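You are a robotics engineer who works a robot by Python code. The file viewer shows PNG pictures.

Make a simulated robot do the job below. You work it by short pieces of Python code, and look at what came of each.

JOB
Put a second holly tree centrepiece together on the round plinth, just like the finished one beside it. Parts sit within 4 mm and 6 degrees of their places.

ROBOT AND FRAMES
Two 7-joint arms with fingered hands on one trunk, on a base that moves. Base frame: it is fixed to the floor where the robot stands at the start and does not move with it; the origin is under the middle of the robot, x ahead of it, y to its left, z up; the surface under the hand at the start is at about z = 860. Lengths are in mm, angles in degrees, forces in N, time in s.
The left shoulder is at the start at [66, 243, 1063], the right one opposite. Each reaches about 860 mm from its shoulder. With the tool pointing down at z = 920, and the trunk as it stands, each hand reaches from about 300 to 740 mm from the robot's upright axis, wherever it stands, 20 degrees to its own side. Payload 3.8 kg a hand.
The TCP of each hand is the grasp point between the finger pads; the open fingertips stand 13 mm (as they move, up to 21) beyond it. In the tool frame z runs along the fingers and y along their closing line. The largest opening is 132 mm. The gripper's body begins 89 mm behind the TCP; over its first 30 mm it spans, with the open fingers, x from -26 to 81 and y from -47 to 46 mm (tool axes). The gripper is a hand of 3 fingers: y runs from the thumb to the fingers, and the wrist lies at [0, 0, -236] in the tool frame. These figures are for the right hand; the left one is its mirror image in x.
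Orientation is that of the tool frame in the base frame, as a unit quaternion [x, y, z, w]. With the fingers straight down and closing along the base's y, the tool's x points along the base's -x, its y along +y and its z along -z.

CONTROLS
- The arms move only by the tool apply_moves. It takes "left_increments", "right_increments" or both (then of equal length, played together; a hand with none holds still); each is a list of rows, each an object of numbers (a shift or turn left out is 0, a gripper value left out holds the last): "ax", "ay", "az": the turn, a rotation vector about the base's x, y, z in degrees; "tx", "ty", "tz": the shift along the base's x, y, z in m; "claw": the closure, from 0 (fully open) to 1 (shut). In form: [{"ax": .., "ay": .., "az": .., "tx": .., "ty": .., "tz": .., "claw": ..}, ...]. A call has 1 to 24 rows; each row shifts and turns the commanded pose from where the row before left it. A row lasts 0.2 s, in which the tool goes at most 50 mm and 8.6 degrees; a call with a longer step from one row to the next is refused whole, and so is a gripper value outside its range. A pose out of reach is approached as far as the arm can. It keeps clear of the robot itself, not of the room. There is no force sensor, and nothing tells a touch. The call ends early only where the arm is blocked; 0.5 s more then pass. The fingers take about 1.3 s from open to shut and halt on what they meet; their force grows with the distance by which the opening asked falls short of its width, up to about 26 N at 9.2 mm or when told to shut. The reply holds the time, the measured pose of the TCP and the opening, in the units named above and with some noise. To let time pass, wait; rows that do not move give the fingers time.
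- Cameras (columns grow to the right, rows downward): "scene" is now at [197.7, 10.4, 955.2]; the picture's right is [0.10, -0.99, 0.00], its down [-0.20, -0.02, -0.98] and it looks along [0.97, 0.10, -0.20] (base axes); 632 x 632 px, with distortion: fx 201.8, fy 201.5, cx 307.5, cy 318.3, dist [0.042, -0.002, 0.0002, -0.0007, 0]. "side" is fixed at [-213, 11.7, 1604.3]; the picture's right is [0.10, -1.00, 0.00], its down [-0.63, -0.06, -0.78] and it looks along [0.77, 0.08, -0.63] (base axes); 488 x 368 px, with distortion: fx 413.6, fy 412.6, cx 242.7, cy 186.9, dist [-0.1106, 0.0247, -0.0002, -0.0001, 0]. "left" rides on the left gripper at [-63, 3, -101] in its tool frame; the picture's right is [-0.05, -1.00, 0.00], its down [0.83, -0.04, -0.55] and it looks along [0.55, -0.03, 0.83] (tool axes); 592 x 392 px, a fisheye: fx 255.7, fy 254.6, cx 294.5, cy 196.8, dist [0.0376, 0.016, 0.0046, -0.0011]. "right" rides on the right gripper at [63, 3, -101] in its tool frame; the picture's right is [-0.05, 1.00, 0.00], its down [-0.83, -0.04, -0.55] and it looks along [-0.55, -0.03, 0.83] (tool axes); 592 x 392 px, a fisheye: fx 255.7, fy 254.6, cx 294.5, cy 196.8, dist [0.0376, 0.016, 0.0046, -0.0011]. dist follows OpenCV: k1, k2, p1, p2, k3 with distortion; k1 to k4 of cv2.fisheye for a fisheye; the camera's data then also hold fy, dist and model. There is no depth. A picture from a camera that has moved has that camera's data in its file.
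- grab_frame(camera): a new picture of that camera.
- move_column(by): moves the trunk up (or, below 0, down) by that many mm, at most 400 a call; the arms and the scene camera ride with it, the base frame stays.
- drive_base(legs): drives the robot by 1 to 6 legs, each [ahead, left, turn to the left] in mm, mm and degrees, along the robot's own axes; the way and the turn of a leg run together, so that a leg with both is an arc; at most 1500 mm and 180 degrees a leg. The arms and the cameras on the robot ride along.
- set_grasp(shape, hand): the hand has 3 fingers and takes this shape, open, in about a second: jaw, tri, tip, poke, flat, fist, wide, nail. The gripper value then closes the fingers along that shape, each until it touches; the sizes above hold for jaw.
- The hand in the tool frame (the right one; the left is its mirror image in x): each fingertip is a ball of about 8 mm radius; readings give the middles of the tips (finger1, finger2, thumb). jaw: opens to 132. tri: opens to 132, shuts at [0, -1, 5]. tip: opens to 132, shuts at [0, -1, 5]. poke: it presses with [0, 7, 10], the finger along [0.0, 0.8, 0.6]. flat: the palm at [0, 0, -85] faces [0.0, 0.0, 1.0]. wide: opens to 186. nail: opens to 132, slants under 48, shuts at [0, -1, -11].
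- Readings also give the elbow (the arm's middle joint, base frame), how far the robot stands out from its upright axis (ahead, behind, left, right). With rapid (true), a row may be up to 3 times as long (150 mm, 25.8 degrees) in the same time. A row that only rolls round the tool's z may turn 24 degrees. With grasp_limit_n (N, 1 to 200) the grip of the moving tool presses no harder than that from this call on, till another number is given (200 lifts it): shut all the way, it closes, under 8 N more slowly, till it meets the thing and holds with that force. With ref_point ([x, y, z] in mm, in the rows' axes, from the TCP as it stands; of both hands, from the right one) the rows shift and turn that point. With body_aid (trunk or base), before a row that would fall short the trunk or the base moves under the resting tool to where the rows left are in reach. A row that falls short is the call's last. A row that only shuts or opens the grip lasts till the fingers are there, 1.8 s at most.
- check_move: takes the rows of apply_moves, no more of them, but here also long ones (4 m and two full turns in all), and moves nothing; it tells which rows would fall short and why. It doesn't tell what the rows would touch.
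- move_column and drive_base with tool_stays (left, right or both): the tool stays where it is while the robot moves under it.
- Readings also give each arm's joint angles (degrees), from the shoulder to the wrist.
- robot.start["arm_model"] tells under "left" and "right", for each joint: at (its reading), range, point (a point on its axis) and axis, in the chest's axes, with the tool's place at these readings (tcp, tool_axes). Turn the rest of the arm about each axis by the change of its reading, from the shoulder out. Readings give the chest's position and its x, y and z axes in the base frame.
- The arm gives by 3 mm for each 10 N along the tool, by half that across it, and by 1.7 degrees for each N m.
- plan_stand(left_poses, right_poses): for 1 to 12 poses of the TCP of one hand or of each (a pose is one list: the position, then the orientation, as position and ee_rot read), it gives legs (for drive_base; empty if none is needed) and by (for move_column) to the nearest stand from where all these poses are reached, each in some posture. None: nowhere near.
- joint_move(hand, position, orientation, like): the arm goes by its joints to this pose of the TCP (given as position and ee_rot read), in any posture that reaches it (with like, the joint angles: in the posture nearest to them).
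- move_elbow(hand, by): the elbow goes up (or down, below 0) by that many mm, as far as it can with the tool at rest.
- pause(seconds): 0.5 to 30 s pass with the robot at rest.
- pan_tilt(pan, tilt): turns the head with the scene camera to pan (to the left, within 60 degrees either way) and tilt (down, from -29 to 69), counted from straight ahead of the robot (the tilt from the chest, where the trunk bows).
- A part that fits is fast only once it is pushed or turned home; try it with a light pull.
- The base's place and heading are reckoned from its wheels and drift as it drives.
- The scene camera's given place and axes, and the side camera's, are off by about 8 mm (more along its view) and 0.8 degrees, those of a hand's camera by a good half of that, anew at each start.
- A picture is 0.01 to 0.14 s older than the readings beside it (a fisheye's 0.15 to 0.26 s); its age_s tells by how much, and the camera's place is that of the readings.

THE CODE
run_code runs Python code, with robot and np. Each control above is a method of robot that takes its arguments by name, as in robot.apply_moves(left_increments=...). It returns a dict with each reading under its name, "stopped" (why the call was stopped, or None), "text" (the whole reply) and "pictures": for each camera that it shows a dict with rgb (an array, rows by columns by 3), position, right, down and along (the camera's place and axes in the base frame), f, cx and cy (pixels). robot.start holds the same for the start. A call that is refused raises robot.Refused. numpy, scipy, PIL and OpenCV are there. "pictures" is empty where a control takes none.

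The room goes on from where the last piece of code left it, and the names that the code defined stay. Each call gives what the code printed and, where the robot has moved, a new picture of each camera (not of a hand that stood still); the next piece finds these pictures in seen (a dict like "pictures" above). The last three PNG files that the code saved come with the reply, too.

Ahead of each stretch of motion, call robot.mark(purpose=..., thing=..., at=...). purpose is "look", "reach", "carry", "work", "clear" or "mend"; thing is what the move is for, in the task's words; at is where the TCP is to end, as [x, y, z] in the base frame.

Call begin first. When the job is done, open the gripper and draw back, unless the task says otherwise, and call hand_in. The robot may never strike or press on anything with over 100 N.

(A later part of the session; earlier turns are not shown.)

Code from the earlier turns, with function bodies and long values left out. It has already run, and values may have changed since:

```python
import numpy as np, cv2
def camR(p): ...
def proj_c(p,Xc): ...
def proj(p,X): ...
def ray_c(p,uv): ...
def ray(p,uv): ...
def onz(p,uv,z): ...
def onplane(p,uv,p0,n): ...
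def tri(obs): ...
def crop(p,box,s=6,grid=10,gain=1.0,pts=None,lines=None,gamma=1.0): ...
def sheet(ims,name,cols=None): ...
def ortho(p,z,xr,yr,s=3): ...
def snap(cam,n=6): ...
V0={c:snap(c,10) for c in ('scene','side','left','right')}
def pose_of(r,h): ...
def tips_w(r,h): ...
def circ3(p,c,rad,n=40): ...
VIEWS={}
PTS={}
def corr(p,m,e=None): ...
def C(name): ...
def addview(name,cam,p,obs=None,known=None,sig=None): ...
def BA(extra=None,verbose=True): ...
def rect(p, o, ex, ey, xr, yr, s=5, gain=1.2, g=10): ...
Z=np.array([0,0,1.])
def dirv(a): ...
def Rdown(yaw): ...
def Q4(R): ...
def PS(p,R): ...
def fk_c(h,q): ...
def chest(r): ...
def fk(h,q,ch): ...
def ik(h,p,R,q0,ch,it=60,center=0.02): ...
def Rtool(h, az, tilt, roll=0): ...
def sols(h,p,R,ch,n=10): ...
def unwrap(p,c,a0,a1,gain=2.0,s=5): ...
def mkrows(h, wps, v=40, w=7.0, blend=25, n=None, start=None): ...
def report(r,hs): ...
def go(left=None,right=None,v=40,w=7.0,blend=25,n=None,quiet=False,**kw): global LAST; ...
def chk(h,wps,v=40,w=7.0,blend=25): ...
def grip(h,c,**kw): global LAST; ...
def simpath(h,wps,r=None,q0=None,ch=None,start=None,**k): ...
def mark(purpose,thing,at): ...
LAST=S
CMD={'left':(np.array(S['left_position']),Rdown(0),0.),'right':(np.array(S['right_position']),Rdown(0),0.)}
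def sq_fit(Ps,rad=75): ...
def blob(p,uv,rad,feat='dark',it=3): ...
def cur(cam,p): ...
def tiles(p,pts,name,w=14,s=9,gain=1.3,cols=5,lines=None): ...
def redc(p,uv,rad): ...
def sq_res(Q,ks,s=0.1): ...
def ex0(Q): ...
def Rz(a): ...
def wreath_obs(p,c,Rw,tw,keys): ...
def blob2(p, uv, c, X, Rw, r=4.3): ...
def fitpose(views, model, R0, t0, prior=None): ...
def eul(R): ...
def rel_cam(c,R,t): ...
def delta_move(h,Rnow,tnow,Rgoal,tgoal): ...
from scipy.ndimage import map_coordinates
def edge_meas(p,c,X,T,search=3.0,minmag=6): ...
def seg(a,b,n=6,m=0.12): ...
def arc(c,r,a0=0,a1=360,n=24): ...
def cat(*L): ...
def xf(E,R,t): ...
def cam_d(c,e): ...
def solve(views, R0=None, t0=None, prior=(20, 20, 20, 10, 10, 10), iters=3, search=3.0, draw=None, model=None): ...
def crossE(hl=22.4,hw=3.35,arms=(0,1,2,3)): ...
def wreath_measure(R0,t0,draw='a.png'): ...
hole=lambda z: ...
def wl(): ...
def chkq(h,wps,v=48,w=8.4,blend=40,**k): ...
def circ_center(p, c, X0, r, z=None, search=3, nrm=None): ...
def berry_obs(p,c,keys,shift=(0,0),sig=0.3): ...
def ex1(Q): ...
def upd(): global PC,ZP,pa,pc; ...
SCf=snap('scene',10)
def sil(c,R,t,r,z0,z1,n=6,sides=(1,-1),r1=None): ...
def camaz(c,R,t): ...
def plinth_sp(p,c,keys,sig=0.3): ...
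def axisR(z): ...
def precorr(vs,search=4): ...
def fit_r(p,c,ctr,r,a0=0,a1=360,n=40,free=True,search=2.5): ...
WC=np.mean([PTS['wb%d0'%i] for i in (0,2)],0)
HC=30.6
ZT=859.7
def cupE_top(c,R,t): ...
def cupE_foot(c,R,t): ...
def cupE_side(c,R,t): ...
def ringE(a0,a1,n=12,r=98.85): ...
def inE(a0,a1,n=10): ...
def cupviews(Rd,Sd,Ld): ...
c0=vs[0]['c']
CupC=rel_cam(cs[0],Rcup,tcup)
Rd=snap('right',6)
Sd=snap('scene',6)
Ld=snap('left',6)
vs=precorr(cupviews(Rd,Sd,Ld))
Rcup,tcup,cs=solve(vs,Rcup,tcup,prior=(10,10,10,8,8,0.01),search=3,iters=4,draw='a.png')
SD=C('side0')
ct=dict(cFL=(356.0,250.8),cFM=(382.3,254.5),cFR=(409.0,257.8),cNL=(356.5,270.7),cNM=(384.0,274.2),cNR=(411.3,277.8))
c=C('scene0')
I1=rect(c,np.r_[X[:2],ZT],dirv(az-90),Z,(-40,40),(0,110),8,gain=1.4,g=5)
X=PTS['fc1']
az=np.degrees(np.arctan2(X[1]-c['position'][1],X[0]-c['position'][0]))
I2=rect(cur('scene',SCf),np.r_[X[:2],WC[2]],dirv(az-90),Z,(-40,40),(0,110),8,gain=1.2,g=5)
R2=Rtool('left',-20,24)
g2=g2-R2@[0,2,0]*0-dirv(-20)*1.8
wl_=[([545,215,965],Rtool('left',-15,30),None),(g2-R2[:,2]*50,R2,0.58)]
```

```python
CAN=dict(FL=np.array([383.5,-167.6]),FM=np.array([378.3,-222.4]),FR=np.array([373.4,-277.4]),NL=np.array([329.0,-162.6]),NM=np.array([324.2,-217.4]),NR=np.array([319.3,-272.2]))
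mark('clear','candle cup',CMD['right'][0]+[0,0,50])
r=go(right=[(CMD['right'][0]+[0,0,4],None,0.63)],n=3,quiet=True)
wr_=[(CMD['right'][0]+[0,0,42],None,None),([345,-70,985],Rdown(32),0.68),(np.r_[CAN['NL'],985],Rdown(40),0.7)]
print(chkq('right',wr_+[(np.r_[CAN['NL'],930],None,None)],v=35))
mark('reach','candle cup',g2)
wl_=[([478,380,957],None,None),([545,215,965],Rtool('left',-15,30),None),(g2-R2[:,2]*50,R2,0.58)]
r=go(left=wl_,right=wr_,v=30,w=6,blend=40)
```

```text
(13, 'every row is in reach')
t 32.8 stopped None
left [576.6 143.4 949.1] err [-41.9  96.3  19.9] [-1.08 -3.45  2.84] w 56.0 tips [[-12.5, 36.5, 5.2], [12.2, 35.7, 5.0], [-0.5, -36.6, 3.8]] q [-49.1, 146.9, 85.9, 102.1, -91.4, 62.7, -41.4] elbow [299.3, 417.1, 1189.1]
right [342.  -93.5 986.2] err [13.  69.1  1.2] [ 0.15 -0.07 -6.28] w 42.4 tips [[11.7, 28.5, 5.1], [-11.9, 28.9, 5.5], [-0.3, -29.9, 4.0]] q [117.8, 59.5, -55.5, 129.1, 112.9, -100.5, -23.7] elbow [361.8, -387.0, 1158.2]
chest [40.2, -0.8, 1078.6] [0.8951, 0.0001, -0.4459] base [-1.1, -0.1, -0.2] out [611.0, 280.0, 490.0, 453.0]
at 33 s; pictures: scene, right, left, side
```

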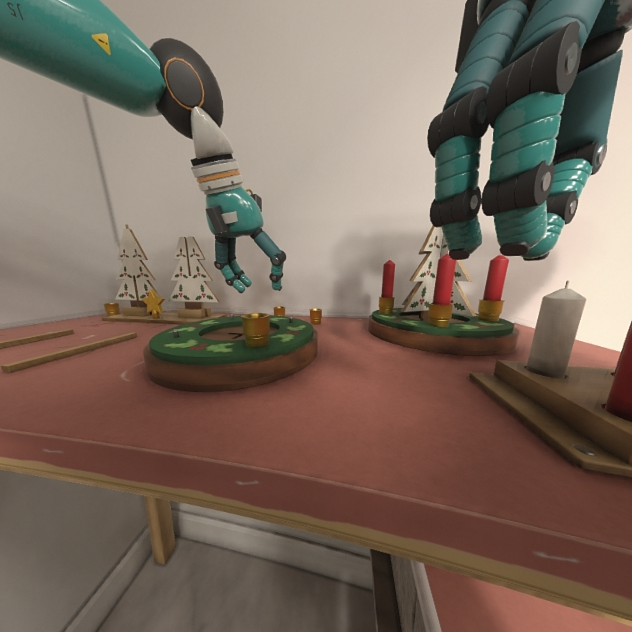

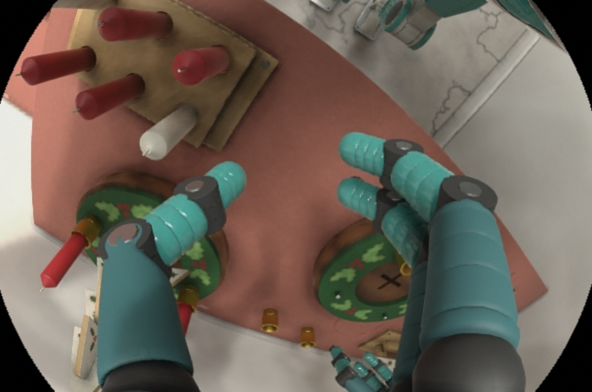

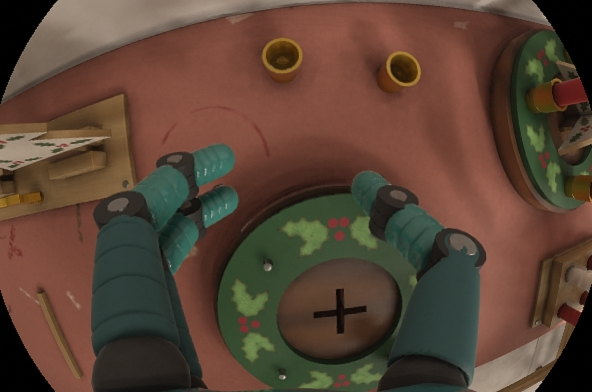

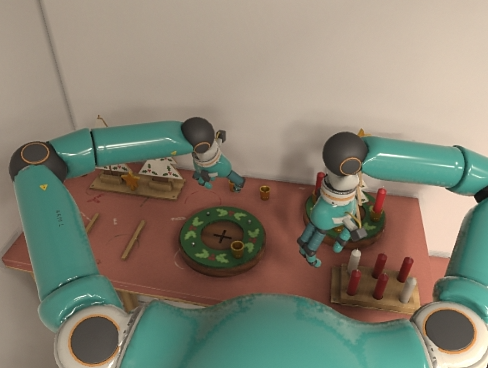

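```python
print(LAST['text'][:900])
print(robot.check_move(left_increments=[dict(tx=0.0)])['text'])
print(robot.check_move(right_increments=[dict(tx=0.0)])['text'])
for h in ('left','right'): print(tips_w(LAST,h).round(1))
V3={c:snap(c,6) for c in ('scene','left','right')}
```

```text
clock: 32.8
left_position: [576.6, 143.4, 949.1]
left_ee_rot: [0.145, 0.96, -0.035, 0.236]
left_grip_width: 56.0
left_shape: jaw
left_fingertips: [[-12.5, 36.5, 5.2], [12.2, 35.7, 5.0], [-0.5, -36.6, 3.8]]
left_joint angles: [-49.1, 146.9, 85.9, 102.1, -91.4, 62.7, -41.4]
left_elbow: [299.3, 417.1, 1189.1]
left hand out of reach, approached as far as the arm can: row 11 (row 11: joint 2 at its end (1 is at the shoulder); short by 20.0 mm and 1.0 degrees)
right_position: [342.0, -93.5, 986.2]
right_ee_rot: [-0.29, 0.957, 0.001, 0.001]
right_grip_width: 42.4
right_shape: jaw
right_fingertips: [[11.7, 28.5, 5.1], [-11.9, 28.9, 5.5], [-0.3, -29.9, 4.0]]
right_joint angles: [117.8, 59.5, -55.5, 129.1, 112.9, -100.5, -23.7]
right_elbow: [361.8, -387.0, 1158.2]
left joints allow a turn about the tool's z of: [130.0, -210.0]
right joints allow a turn about the tool's z of: [210.0, -150.0]
trunk 
every row is in reach
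left fingertips at the last pose, as now bent (base frame): [[599.0, 175.0, 951.0], [579.0, 181.0, 940.0], [567.0, 108.0, 946.0]]
every row is in reach
right fingertips at the last pose, as now bent (base frame): [[315.0, -75.0, 980.0], [335.0, -62.0, 980.0], [358.0, -117.0, 981.0]]
[[600.3 174.3 950.3]
 [579.  180.  939.1]
 [567.9 107.8 945.9]]
[[ 316.5  -76.3  981.1]
 [ 335.9  -62.8  980.8]
 [ 358.9 -118.2  982.2]]
at 33 s; pictures: scene, side
```

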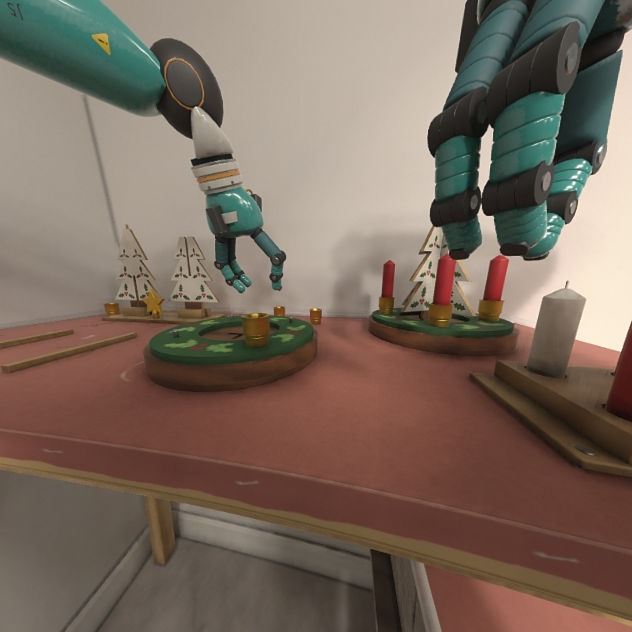

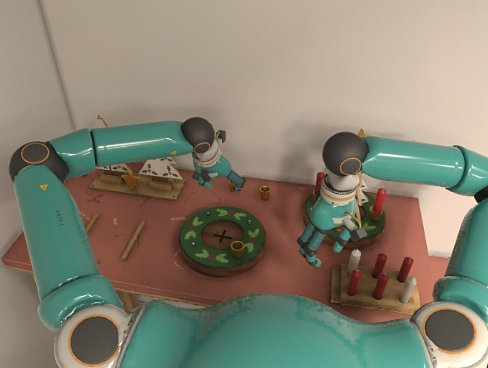

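```python
for h in ('left','right'):
    p,R=pose_of(LAST,h); CMD[h]=(p,R,{'left':0.58,'right':0.685}[h])
CMD['right']=(CMD['right'][0]+[-0.8,0.9,-0.9],CMD['right'][1],0.685)
fc=(PTS['fc2']+PTS['fc3'])/2; fc4=2*fc-PTS['fc1']; print(fc4)
for c in ('left','right','scene'): print(c,proj(cur(c,V3[c]),[fc4,fc4-[0,0,60]]).round())
cR=cur('right',V3['right'])
crop(V3['right'],(10,150,260,392),5,20,gain=1.6,pts=proj(cR,[fc4,fc4-[0,0,60]])).save('a.png')
crop(V3['left'],(470,10,592,230),5,20,gain=1.9).save('b.png')
crop(V3['right'],(10,0,290,170),5,20,gain=1.5,pts=proj(cR,[np.r_[v,950.7] for v in CAN.values()])).save('c.png')
```

```text
[ 646.07043418 -192.50769858  991.00911362]
left [[655.  21.]
 [598.  41.]]
right [[ 95. 339.]
 [115. 300.]]
scene [[433. 260.]
 [429. 290.]]
at 33 s; pictures: a.png, b.png, c.png
```

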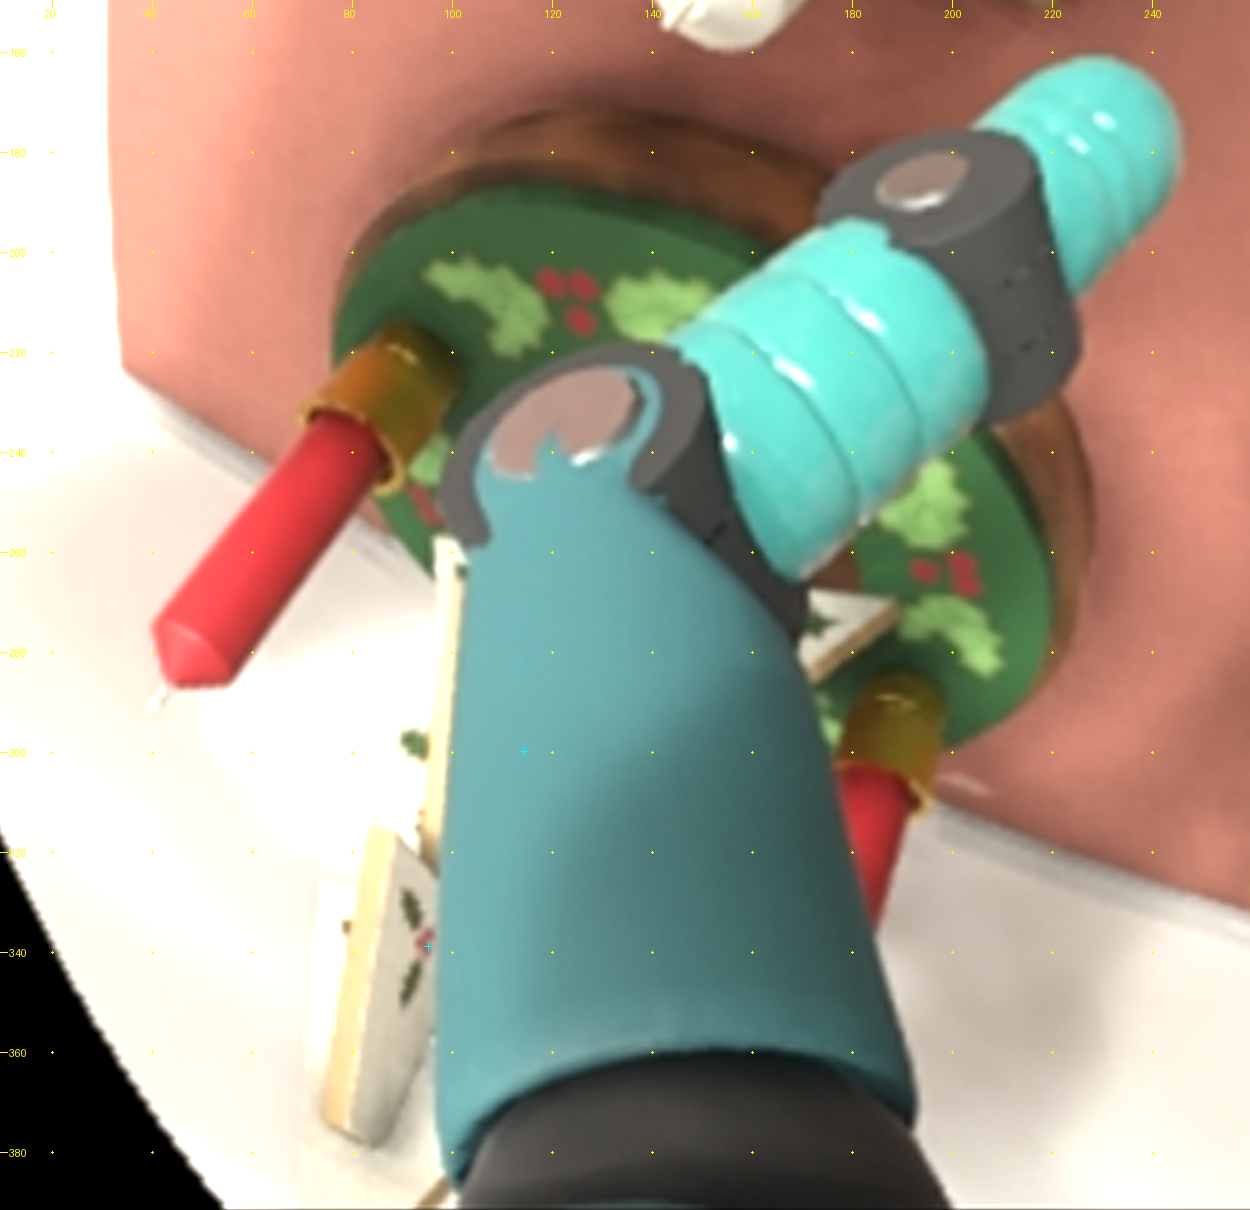

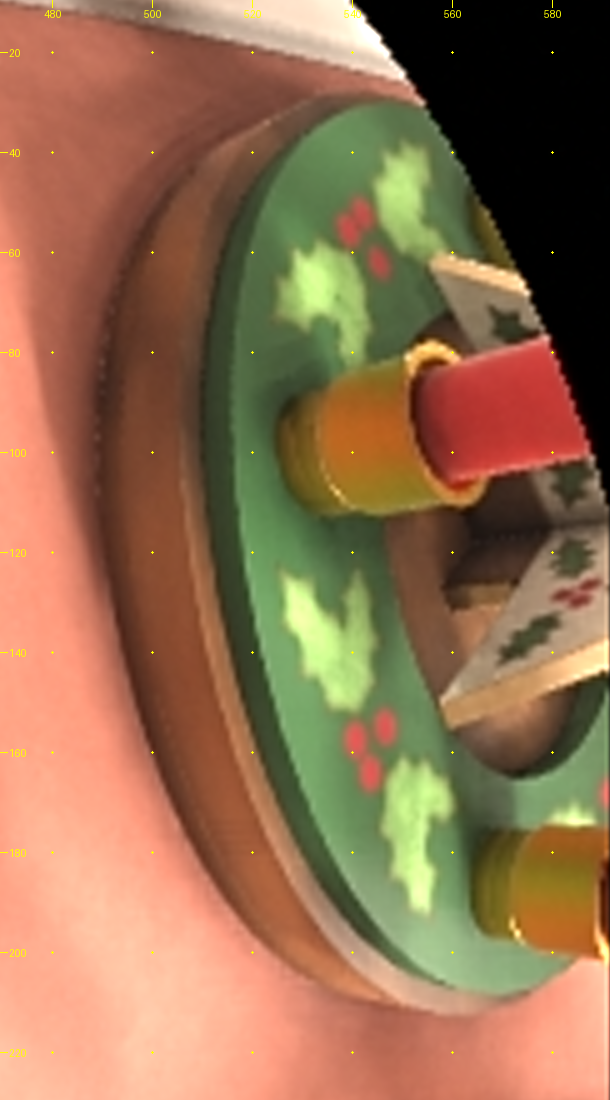

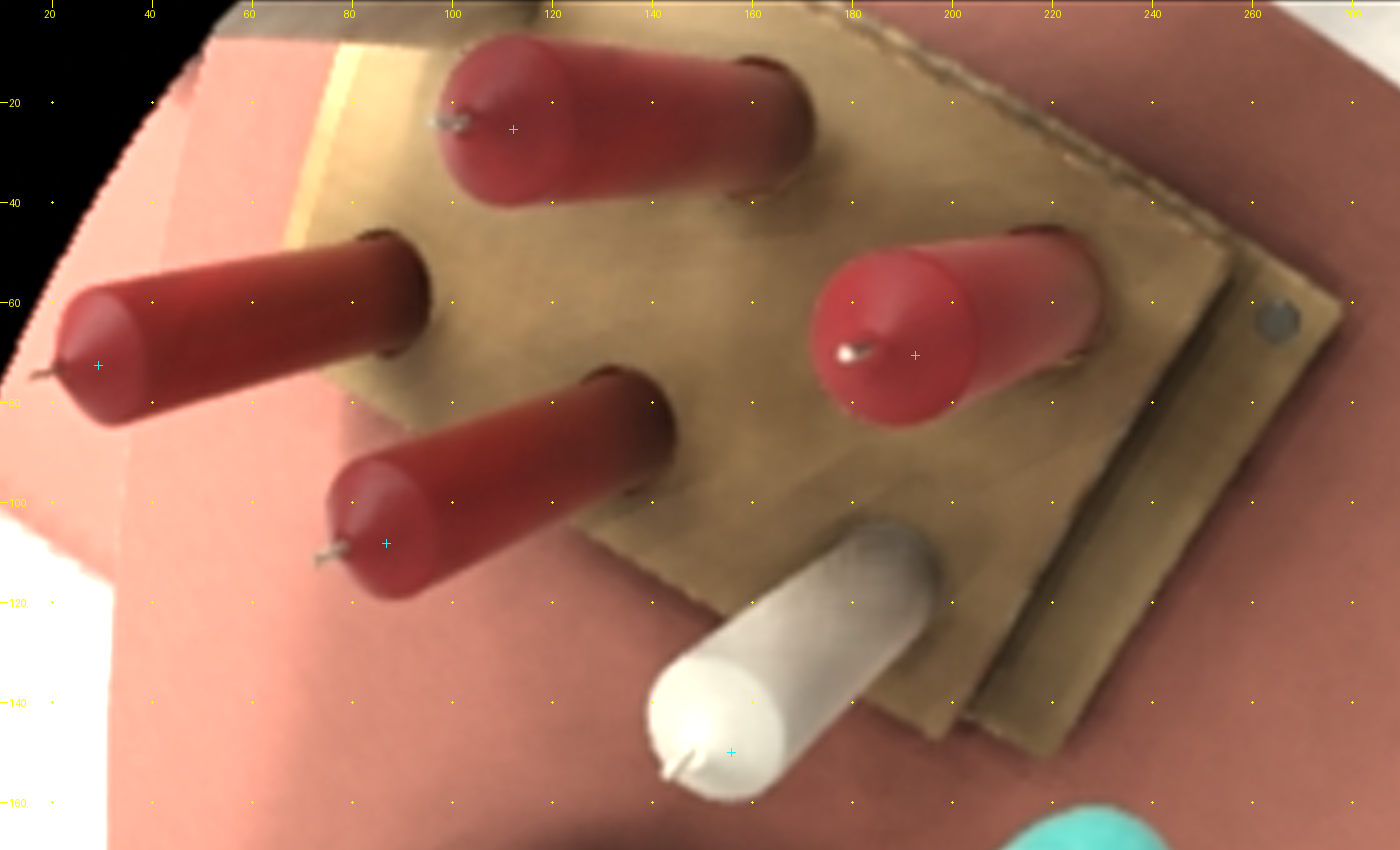

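```python
r=robot.pause(seconds=0.5); LAST=r; report(r,['left','right'])
V4={c:snap(c,6) for c in ('scene','left','right')}
cR=cur('right',V4['right']); cL=cur('left',V4['left'])
sheet([crop(V4['right'],(10,0,290,170),2.7,20,gain=1.5,pts=proj(cR,[np.r_[v,950.7] for v in CAN.values()])),
       crop(V4['right'],(250,230,420,350),4.4,20,gain=1.5,pts=proj(cR,[PTS[k] for k in ('cup2','cup3','pFR','pFL','cross')])),
       crop(V4['left'],(250,20,430,110),4.2,20,gain=1.5,pts=proj(cL,[PTS[k] for k in ('cup2','cup3')])),
       crop(V4['left'],(230,210,400,392),3,20,gain=1.5,pts=proj(cL,[PTS[k] for k in ('pFL','pNL','cross')]))],'a.png',2)
print(np.abs(V4['right']['rgb']-V3['right']['rgb']).mean(),np.abs(V4['left']['rgb']-V3['left']['rgb']).mean())
```

```text
t 33.3 stopped None
left [576.4 143.7 949.2] err [-0.2  0.3  0.1] [0. 0. 0.] w 56.0 tips [[-12.5, 36.5, 5.2], [12.2, 35.7, 5.0], [-0.5, -36.6, 3.8]] q [-49.1, 146.8, 85.8, 102.1, -91.4, 62.7, -41.4] elbow [295.2, 415.8, 1190.1]
right [342.  -93.  986.4] err [ 0.8 -0.4  1.1] [-0.08 -0.14 -0.  ] w 42.4 tips [[11.7, 28.5, 5.1], [-11.9, 28.9, 5.5], [-0.3, -29.9, 4.0]] q [117.8, 59.4, -55.5, 129.1, 112.9, -100.6, -23.7] elbow [366.9, -383.1, 1157.6]
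chest [40.1, -0.5, 1078.7] [0.8951, 0.0, -0.4458] base [-1.1, -0.1, -0.2] out [610.0, 280.0, 490.0, 452.0]
6.6571393 1.3576754
at 33 s; pictures: scene, side, a.png
```

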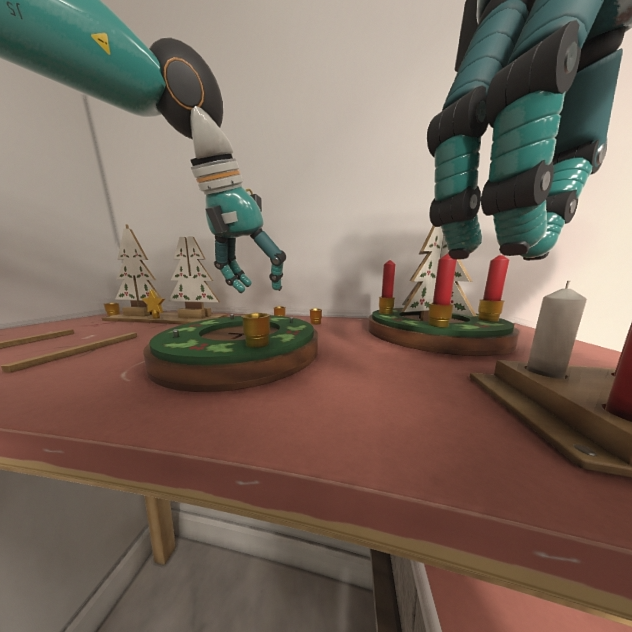

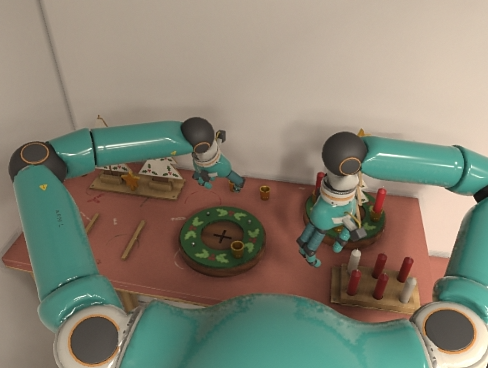

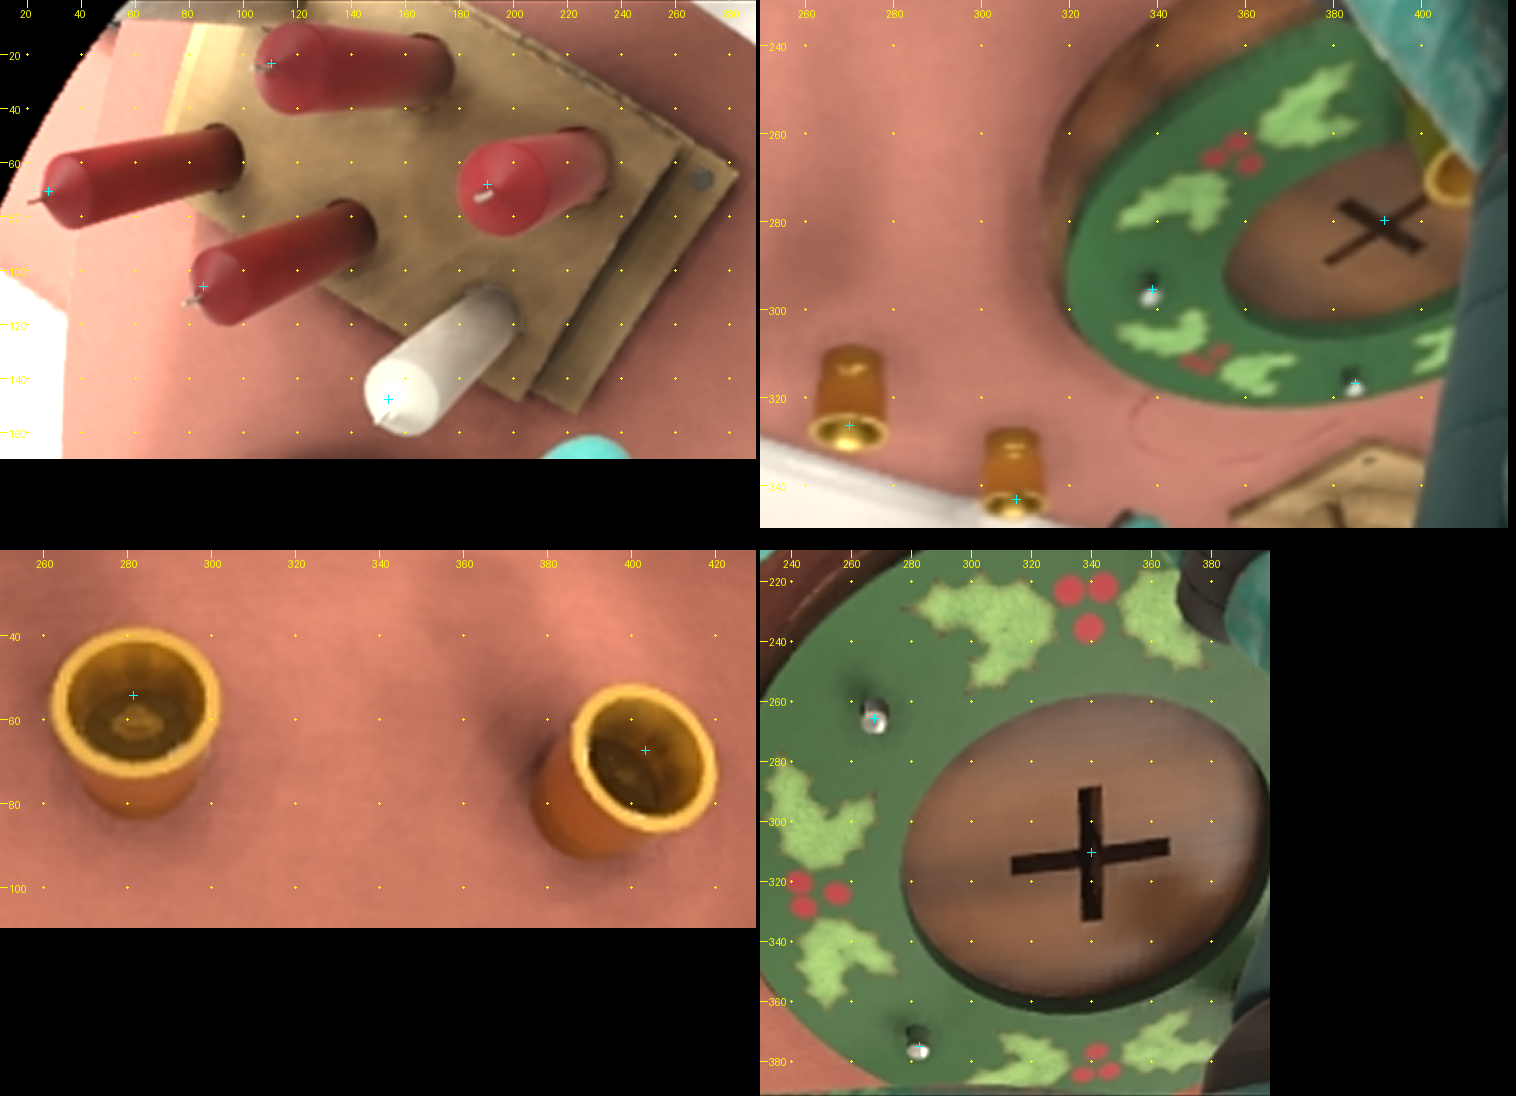

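```python
def go(left=None,right=None,v=40,w=7.0,blend=25,n=None,quiet=False,settle=2,**kw):
    global LAST
    W={h:x for h,x in (('left',left),('right',right)) if x}
    n=n or max(len(mkrows(h,x,v,w,blend)[0]) for h,x in W.items())
    RW={h:mkrows(h,x,v,w,blend,n) for h,x in W.items()}
    for h in W:
        for _ in range(settle): RW[h][0].append({'tx':0.0}); RW[h][1].append(RW[h][1][-1])
    n+=settle
    for i in range(0,n,24):
        r=robot.apply_moves(**{h+'_increments':RW[h][0][i:i+24] for h in W},**kw); LAST=r
        for h in W: CMD[h]=RW[h][1][min(i+24,n)-1]
        if r['stopped'] or 'out of reach' in r['text']:
            print('ENDED EARLY',r['stopped'],[l for l in r['text'].split('\n') if 'reach' in l or 'block' in l])
            for h in W: p,R=pose_of(r,h); CMD[h]=(p,R,CMD[h][2])
            quiet=False; break
    if not quiet: report(r,W)
    return r
p=V4['left']; c=cur('left',p)
ob={k:circ_center(p,c,PTS[k]+[-1,0,0],14.55,search=2)[1]+(0.3,) for k in ('cup2','cup3')}
ob.update(berry_obs(p,c,['b00','b01','b02','b10','b11','b12'],(0,1))); ob.update(cross=(339.7,311.0,0.4),pFL=(267.5,266.8,0.6),pNL=(282.2,376.2,0.6)); print(ob)
addview('left10','left',p,ob)
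p=V4['right']; c=cur('right',p)
ob=dict(cup2=(269.8,327.6),cup3=(307.4,344.2),cross=(391.3,281.0),pFR=(338.3,296.8,0.6),pFL=(384.8,317.8,0.6),w1=(154.3,152.8,0.8),fc2=(45.5,287.5,2))
del ob['fc2']
addview('right10','right',p,ob)
for n in ('left10','right10'): VIEWS[n]['sig']=(0.4,0.1)
for n in ('left1','left9','right9'): VIEWS[n]['sig']=(0.9,0.2)
BA(ex1,verbose=('p','c','w1')); upd(); WC=np.mean([PTS['wb%d0'%i] for i in (0,2)],0)
c=C('right10')
for k,uv in dict(NL=(191.0,71.8),NM=(110.3,25.3),FM=(84.3,109.5),FR=(26.8,73.5)).items(): print(k,onz(c,uv,PTS['w1'][2])[0].round(1),CAN[k])
R3=Rtool('right',32,22,180); g3=np.r_[PTS['cup3'][:2],883.8]-dirv(32)*1.7-R3[:,1]*2
wr_=[([430,-20,975],None,0.6),([590,85,945],R3,0.58),(g3-R3[:,2]*38,R3,0.58)]
print(chkq('right',wr_+[(g3,None,None)],v=30,w=6)); simpath('right',wr_+[(g3,None,None)])
```

```text
{'cup2': (np.float64(403.32163762846034), np.float64(68.68356379218105), 0.3), 'cup3': (np.float64(281.8956775620343), np.float64(55.49239321424622), 0.3), 'wb00': (338.67086189777854, 234.64054165665883, 0.3), 'wb01': (333.19408175159646, 224.07000068303947, 0.3), 'wb02': (343.79039957680556, 222.0307359229117, 0.3), 'wb10': (255.29360146798814, 324.0112803977892, 0.3), 'wb11': (243.33090596878063, 324.4249459260727, 0.3), 'wb12': (243.40366436916563, 324.2623203093521, 0.3), 'cross': (339.7, 311.0, 0.4), 'pFL': (267.5, 266.8, 0.6), 'pNL': (282.2, 376.2, 0.6)}
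scene [-4.16 -3.89  1.2  -0.08  0.11  0.24] +- [0.79 0.78 0.79 0.14 0.14 0.13]
side [-3.63 -0.31 -2.04 -0.73  0.02 -0.01] +- [2.47 2.38 1.43 0.15 0.15 0.1 ]
left [-0.73  0.8   0.11 -0.2   0.39 -0.29] +- [0.72 0.68 0.66 0.11 0.12 0.12]
right [0.   3.96 5.01 0.07 0.26 0.46] +- [0.75 0.82 0.84 0.14 0.14 0.15]
pNL [417.  192.5 899.4] +- [0.6 0.6 0.6]
pNR [399.4  88.1 899.4] +- [0.6 0.5 0.6]
pFL [521.3 174.9 899.4] +- [0.7 0.6 0.6]
pFR [503.7  70.5 899.4] +- [0.6 0.6 0.6]
cross [460.4 131.5 883.5] +- [0.6 0.5 0.6]
cup1 [376.6 -41.1 890.2] +- [0.7 0.6 0.7]
cup2 [639.3  39.7 890.3] +- [0.8 0.7 0.7]
cup3 [665.9 128.1 890.3] +- [0.8 0.7 0.7]
cup4 [692.7 581.6 890.2] +- [2.  1.7 0.7]
w1 [ 383.4 -166.4  951.2] +- [0.8 0.8 1. ]
peg [ 672.3  478.4 1076.7] +- [2.2 1.9 1.2]
cup1b [328.9  42.5 890.3] +- [0.6 0.6 0.7]
scene0 rms 0.35 [0.08, 0.03, 0.12, -0.02, -0.0, -0.0] []
side0 rms 0.14 [-0.0, 0.0, 0.0, -0.0, 0.0, -0.0] []
right0 rms 0.73 [0.84, 0.05, 0.68, 0.06, -0.16, -0.04] []
left0 rms 0.86 [-0.05, 0.27, 0.12, -0.02, 0.08, -0.02] []
left1 rms 0.08 [0.18, -0.25, 0.41, -0.04, -0.01, 0.02] []
left8 rms 0.13 [-0.24, 0.18, 0.46, 0.03, -0.02, -0.03] []
left9 rms 0.14 [0.12, -0.47, -1.07, 0.02, 0.06, -0.02] []
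right9 rms 0.22 [0.38, -0.31, -0.79, -0.11, 0.03, 0.03] []
scene9 rms 0.04 [-0.07, -0.02, -0.11, 0.02, 0.0, 0.0] []
left10 rms 1.25 [0.27, -0.15, -0.08, -0.04, -0.04, 0.04] [('wb00', [0.2, 1.1]), ('wb01', [-0.4, -1.1]), ('wb11', [0.7, 3.7]), ('wb12', [-0.8, -4.0])]
right10 rms 0.36 [-0.36, -0.19, -0.18, -0.03, 0.07, 0.0] []
[460.34294701 131.48424252 883.5314416 ] -9.589080310556245
NL [ 328.6 -161.2  951.2] [ 329.  -162.6]
NM [ 323.1 -216.3  951.2] [ 324.2 -217.4]
FM [ 378.1 -221.8  951.2] [ 378.3 -222.4]
FR [ 373.  -276.9  951.2] [ 373.4 -277.4]
(17, 'every row is in reach')
0 [351. -84. 984.] [120.  58. -59. 127. 112. -99. -25.] e0.0 [ 367. -378. 1162.] 16
3 [432. -19. 974.] [125.  47. -69. 106. 105. -96. -36.] e0.0 [ 389. -315. 1171.] 19
6 [525.  42. 957.] [125.  40. -74.  92.  93. -85. -43.] e0.0 [ 400. -273. 1162.] 30
9 [619. 100. 933.] [123.  28. -77.  69.  85. -75. -52.] e0.0 [ 406. -212. 1136.] 40
12 [665. 126. 884.] [121.  16. -77.  47.  84. -70. -64.] e0.0 [ 400. -152. 1102.] 39
at 33 s; pictures: scene, side
```

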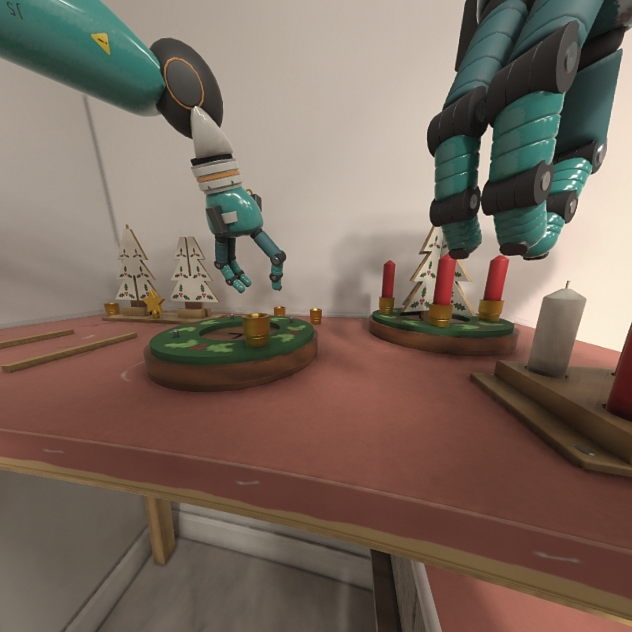

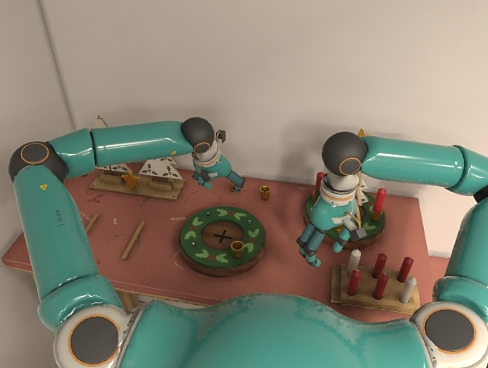

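```python
for k in ('wb00','wb01','wb02','wb11','wb12'): VIEWS['left10']['obs'].pop(k)
CAN.update(NL=np.array([328.6,-161.2]),NM=np.array([323.1,-216.3]),FM=np.array([378.1,-221.8]),FR=np.array([373.0,-276.9]),FL=np.array([383.4,-166.4]))
wl_=[([530,250,965],Rtool('left',-20,34),None),([480,375,960],Rtool('left',-35,40),None)]
print(chkq('left',wl_,v=30,w=6))
mark('reach','candle cup',g3)
r=go(left=wl_,right=wr_,v=30,w=6,blend=40)
```

```text
(11, 'every row is in reach')
t 36.7 stopped None
left [479.6 375.7 961.5] err [-0.4  0.7  1.5] [-0.2   0.12  0.24] w 56.0 tips [[-12.5, 36.5, 5.2], [12.2, 35.7, 5.0], [-0.5, -36.6, 3.8]] q [-44.5, 97.9, 72.7, 114.9, -67.9, 48.3, -104.9] elbow [69.4, 555.9, 1151.6]
right [653.5 118.5 918.7] err [ 0.1  0.5 -0.3] [0.06 0.17 0.32] w 55.0 tips [[12.3, 34.9, 5.7], [-11.8, 35.0, 5.3], [0.1, -37.5, 4.6]] q [119.9, 19.2, -68.7, 52.7, 78.6, -77.0, -62.3] elbow [400.9, -166.3, 1103.4]
chest [40.1, -0.6, 1078.6] [0.8951, 0.0, -0.4459] base [-1.1, -0.1, -0.2] out [689.0, 280.0, 627.0, 306.0]
at 37 s; pictures: scene, right, left, side
```

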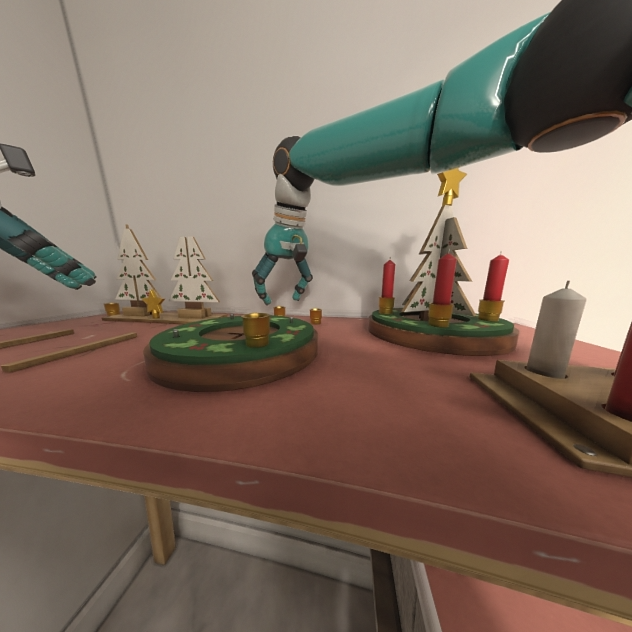

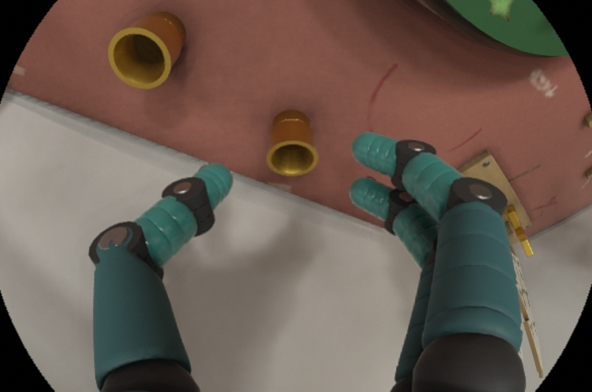

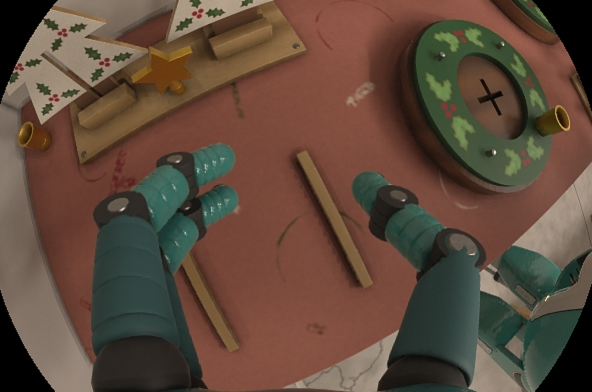

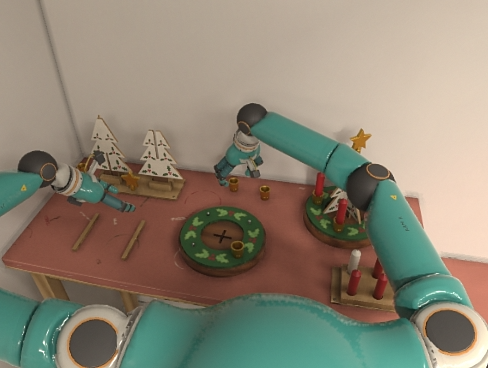

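```python
def selfmotion(h,r,sgn,steps=14,d=12):
    ch=chest(r); q=np.array(r[h+'_joint angles']); p,R,_,_=fk(h,q,ch); out=[]
    for i in range(steps*4):
        pp,RR,pts,axs=fk(h,q,ch); J=np.r_[np.cross(axs,pp-pts).T/300,axs.T]; nv=np.linalg.svd(J)[2][-1]
        if i==0:
            dz=fk(h,q+nv,ch)[2][3][2]-pts[3][2]; prev=nv*np.sign(dz)*sgn
        nv=nv*np.sign(nv@prev); prev=nv
        q,e,el,mg=ik(h,p,R,q+nv*d/4,ch,4,center=0)
        if i%4==3: print(q.round(),el.round(),round(e,1))
selfmotion('left',LAST,-1)
V5={c:snap(c,5) for c in ('left','right')}
cR=cur('right',V5['right'])
for k in ('cup2','cup3'): print(k,circ_center(V5['right'],cR,PTS[k],14.55,search=3)[0].round(1),PTS[k].round(1))
```

```text
[ -35.   97.   66.  115.  -69.   50. -104.] [  71.  558. 1140.] 0.0
[ -26.   96.   59.  115.  -71.   53. -103.] [  73.  561. 1127.] 0.0
[ -17.   94.   52.  116.  -73.   56. -101.] [  75.  563. 1111.] 0.0
[  -8.   92.   46.  116.  -76.   60. -100.] [  78.  565. 1092.] 0.0
[  1.  89.  41. 117. -78.  64. -99.] [  84.  565. 1069.] 0.0
[  9.  84.  37. 117. -82.  70. -98.] [  92.  563. 1042.] 0.0
[ 16.  79.  35. 117. -85.  77. -97.] [ 104.  558. 1012.] 0.0
[ 23.  74.  34. 118. -89.  84. -96.] [119. 549. 981.] 0.0
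[ 29.  68.  34. 118. -93.  91. -97.] [138. 536. 951.] 0.0
[ 34.  62.  35. 118. -97.  99. -97.] [159. 518. 925.] 0.0
[  40.   56.   36.  119. -101.  107.  -98.] [182. 496. 902.] 0.0
[  45.   50.   38.  119. -105.  115. -100.] [206. 472. 885.] 0.0
[  45.   50.   38.  119. -105.  115. -100.] [207. 471. 884.] 0.0
[  45.   50.   38.  119. -105.  115. -100.] [207. 471. 884.] 0.0
cup2 [639.8  39.2 890.3] [639.3  39.7 890.3]
cup3 [668.2 128.5 890.3] [665.9 128.1 890.3]
at 37 s; pictures: none, as the robot has not moved
```

```python
g3=g3+[0.9,0.2,0]
r=go(right=[(g3,None,None)],v=16)
Rb=snap('right',3); cR=cur('right',Rb); X,uv=circ_center(Rb,cR,PTS['cup3']+[1,0,0],14.55); print(X)
assert np.linalg.norm(X-PTS['cup3'])<5
r=grip('right',1.0,grasp_limit_n=14)
Rb=snap('right',4); crop(Rb,(215,110,400,250),6,gain=1.5).save('a.png')
```

```text
t 38.2 stopped None
right [665.9 125.  883.1] err [-0.5 -0.7 -0.7] [0.09 0.06 0.31] w 55.0 tips [[12.3, 34.9, 5.7], [-11.8, 35.0, 5.3], [0.1, -37.5, 4.6]] q [117.7, 15.3, -69.3, 46.1, 77.1, -73.5, -65.6] elbow [400.9, -153.2, 1086.1]
chest [40.1, -0.6, 1078.6] [0.8951, 0.0, -0.4459] base [-1.1, -0.1, -0.2] out [702.0, 280.0, 627.0, 309.0]
[667.76460006 128.62128416 890.29793267]
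t 40.1 stopped None
right [665.9 125.1 883.1] err [-0.5 -0.6 -0.7] [0.09 0.06 0.31] w 19.9 tips [[11.9, 20.0, 5.6], [-11.6, 20.3, 4.2], [0.7, -18.2, 3.7]] q [117.7, 15.3, -69.3, 46.1, 77.1, -73.5, -65.6] elbow [400.9, -153.2, 1086.1]
chest [40.1, -0.5, 1078.6] [0.8951, 0.0, -0.4459] base [-1.1, -0.1, -0.2] out [697.0, 280.0, 627.0, 309.0]
at 40 s; pictures: scene, right, side, a.png
```

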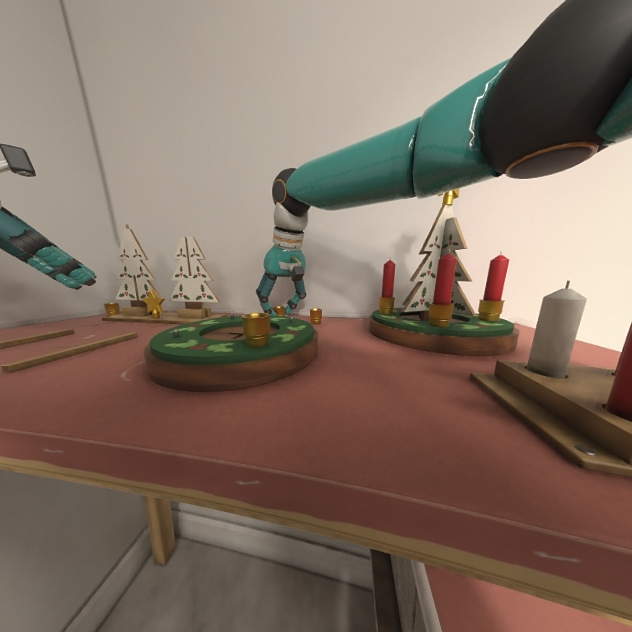

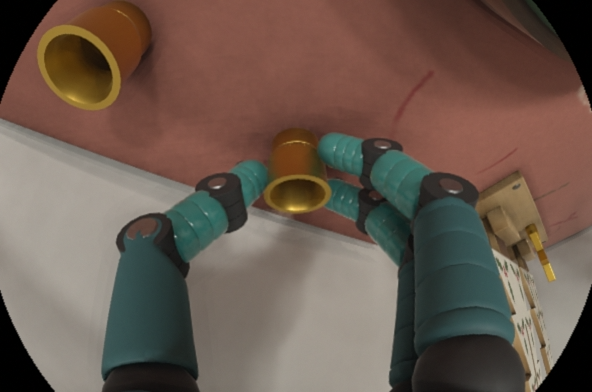

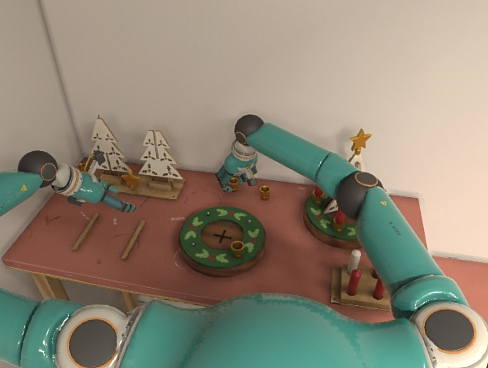

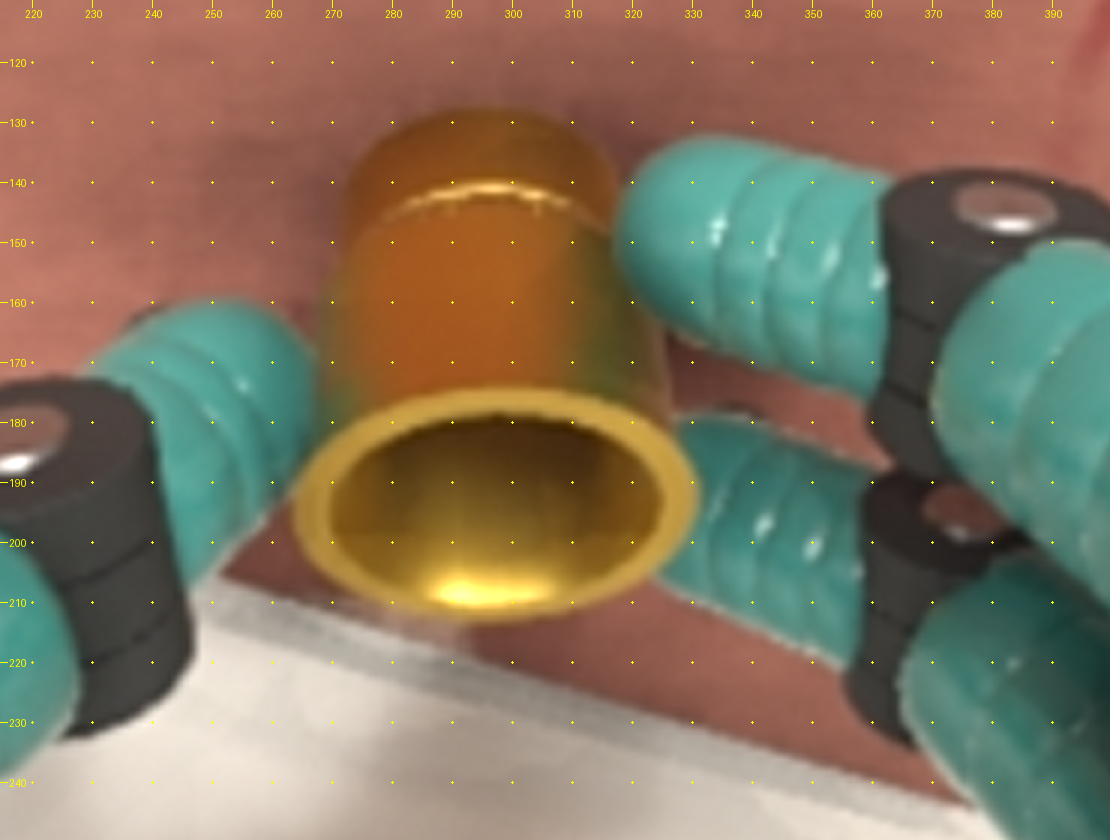

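```python
import io,contextlib
def quiet(f,*a,**k):
    with contextlib.redirect_stdout(io.StringIO()): return f(*a,**k)
def rim_init(p,c,R,t,rng=9):
    im=p['rgb']; F=(im[...,0]+im[...,1]-2*im[...,2]).astype(np.float32)
    g=lambda uv:map_coordinates(F,[uv[:,1],uv[:,0]],order=1,mode='nearest')
    U=[proj(c,xf(arc([0,0,HC],r,0,360,40),R,t)[0]) for r in (10.6,13.2,15.8)]; best=None
    for du in np.arange(-rng,rng+.1,0.5):
        for dv in np.arange(-rng,rng+.1,0.5):
            d=np.array([du,dv]); a,b,e=[g(u+d) for u in U]; s=np.minimum(b-a,b-e).clip(-30,40).sum()
            if best is None or s>best[0]: best=(s,d)
    top=t+HC*R[:,2]; uv=proj(c,top)[0]+best[1]; top2=c['position']+ray(c,uv)[0]*np.linalg.norm(top-c['position'])
    return t+top2-top
def cup_hand(p,c,R,t,draw=None):
    t=rim_init(p,c,R,t)
    R,t,_=quiet(solve,[dict(p=p,c=c,oe=cupE_top,sig=(0.001,0.001))],R,t,prior=(5,5,5,6,6,0.01),search=2.5,iters=4,draw=draw); return R,t
cR=cur('right',Rb); Rcup,tcup=cup_hand(Rb,cR,np.eye(3),np.r_[X[:2],ZT]); print(tcup,Rcup[:,2])
CupC=rel_cam(cR,Rcup,tcup)
p,R=delta_move('right',Rcup,tcup,np.eye(3),np.r_[PTS['pFL'][:2],905.5])
mark('carry','candle cup',p-[0,0,14])
wr_=[(CMD['right'][0]+[-8,2,50],None,None),(p+[14,-4,6],R,None),(p,R,None)]
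print(chkq('right',wr_,v=24,blend=20))
r=go(right=wr_,v=24,blend=20)
Rd=snap('right',6); Sd=snap('scene',6); Ld=snap('left',6); cR=cur('right',Rd)
Rcup,tcup=cup_hand(Rd,cR,camR(cR)@CupC[0],cR['position']+camR(cR)@CupC[1]); print(tcup,Rcup[:,2]); CupC=rel_cam(cR,Rcup,tcup)
u=proj(cur('scene',Sd),PTS['pFL'])[0]; w=proj(cur('left',Ld),PTS['pFL'])[0]
sheet([crop(Sd,(u[0]-30,u[1]-35,u[0]+30,u[1]+20),12,gain=1.5),crop(Ld,(w[0]-35,w[1]-40,w[0]+45,w[1]+30),9,gain=1.5)],'a.png')
```

```text
[666.64454524 128.12274237 861.90380324] [-0.0011022   0.00335258  0.99999377]
(11, 'every row is in reach')
t 42.9 stopped None
right [519.9 171.5 925.8] err [-1.2 -0.9 -1.6] [-0.1  -0.    0.31] w 20.7 tips [[12.4, 19.4, 4.8], [-11.4, 19.0, 4.3], [-0.5, -16.2, 3.7]] q [122.0, 20.0, -70.5, 80.6, 76.2, -82.5, -34.7] elbow [403.9, -169.8, 1116.0]
chest [40.1, -0.5, 1078.5] [0.895, 0.0, -0.4461] base [-1.1, -0.1, -0.2] out [552.0, 280.0, 627.0, 305.0]
[521.42507683 174.06761306 905.6059214 ] [-0.07093437  0.00181409  0.99747934]
at 43 s; pictures: scene, right, side, a.png
```

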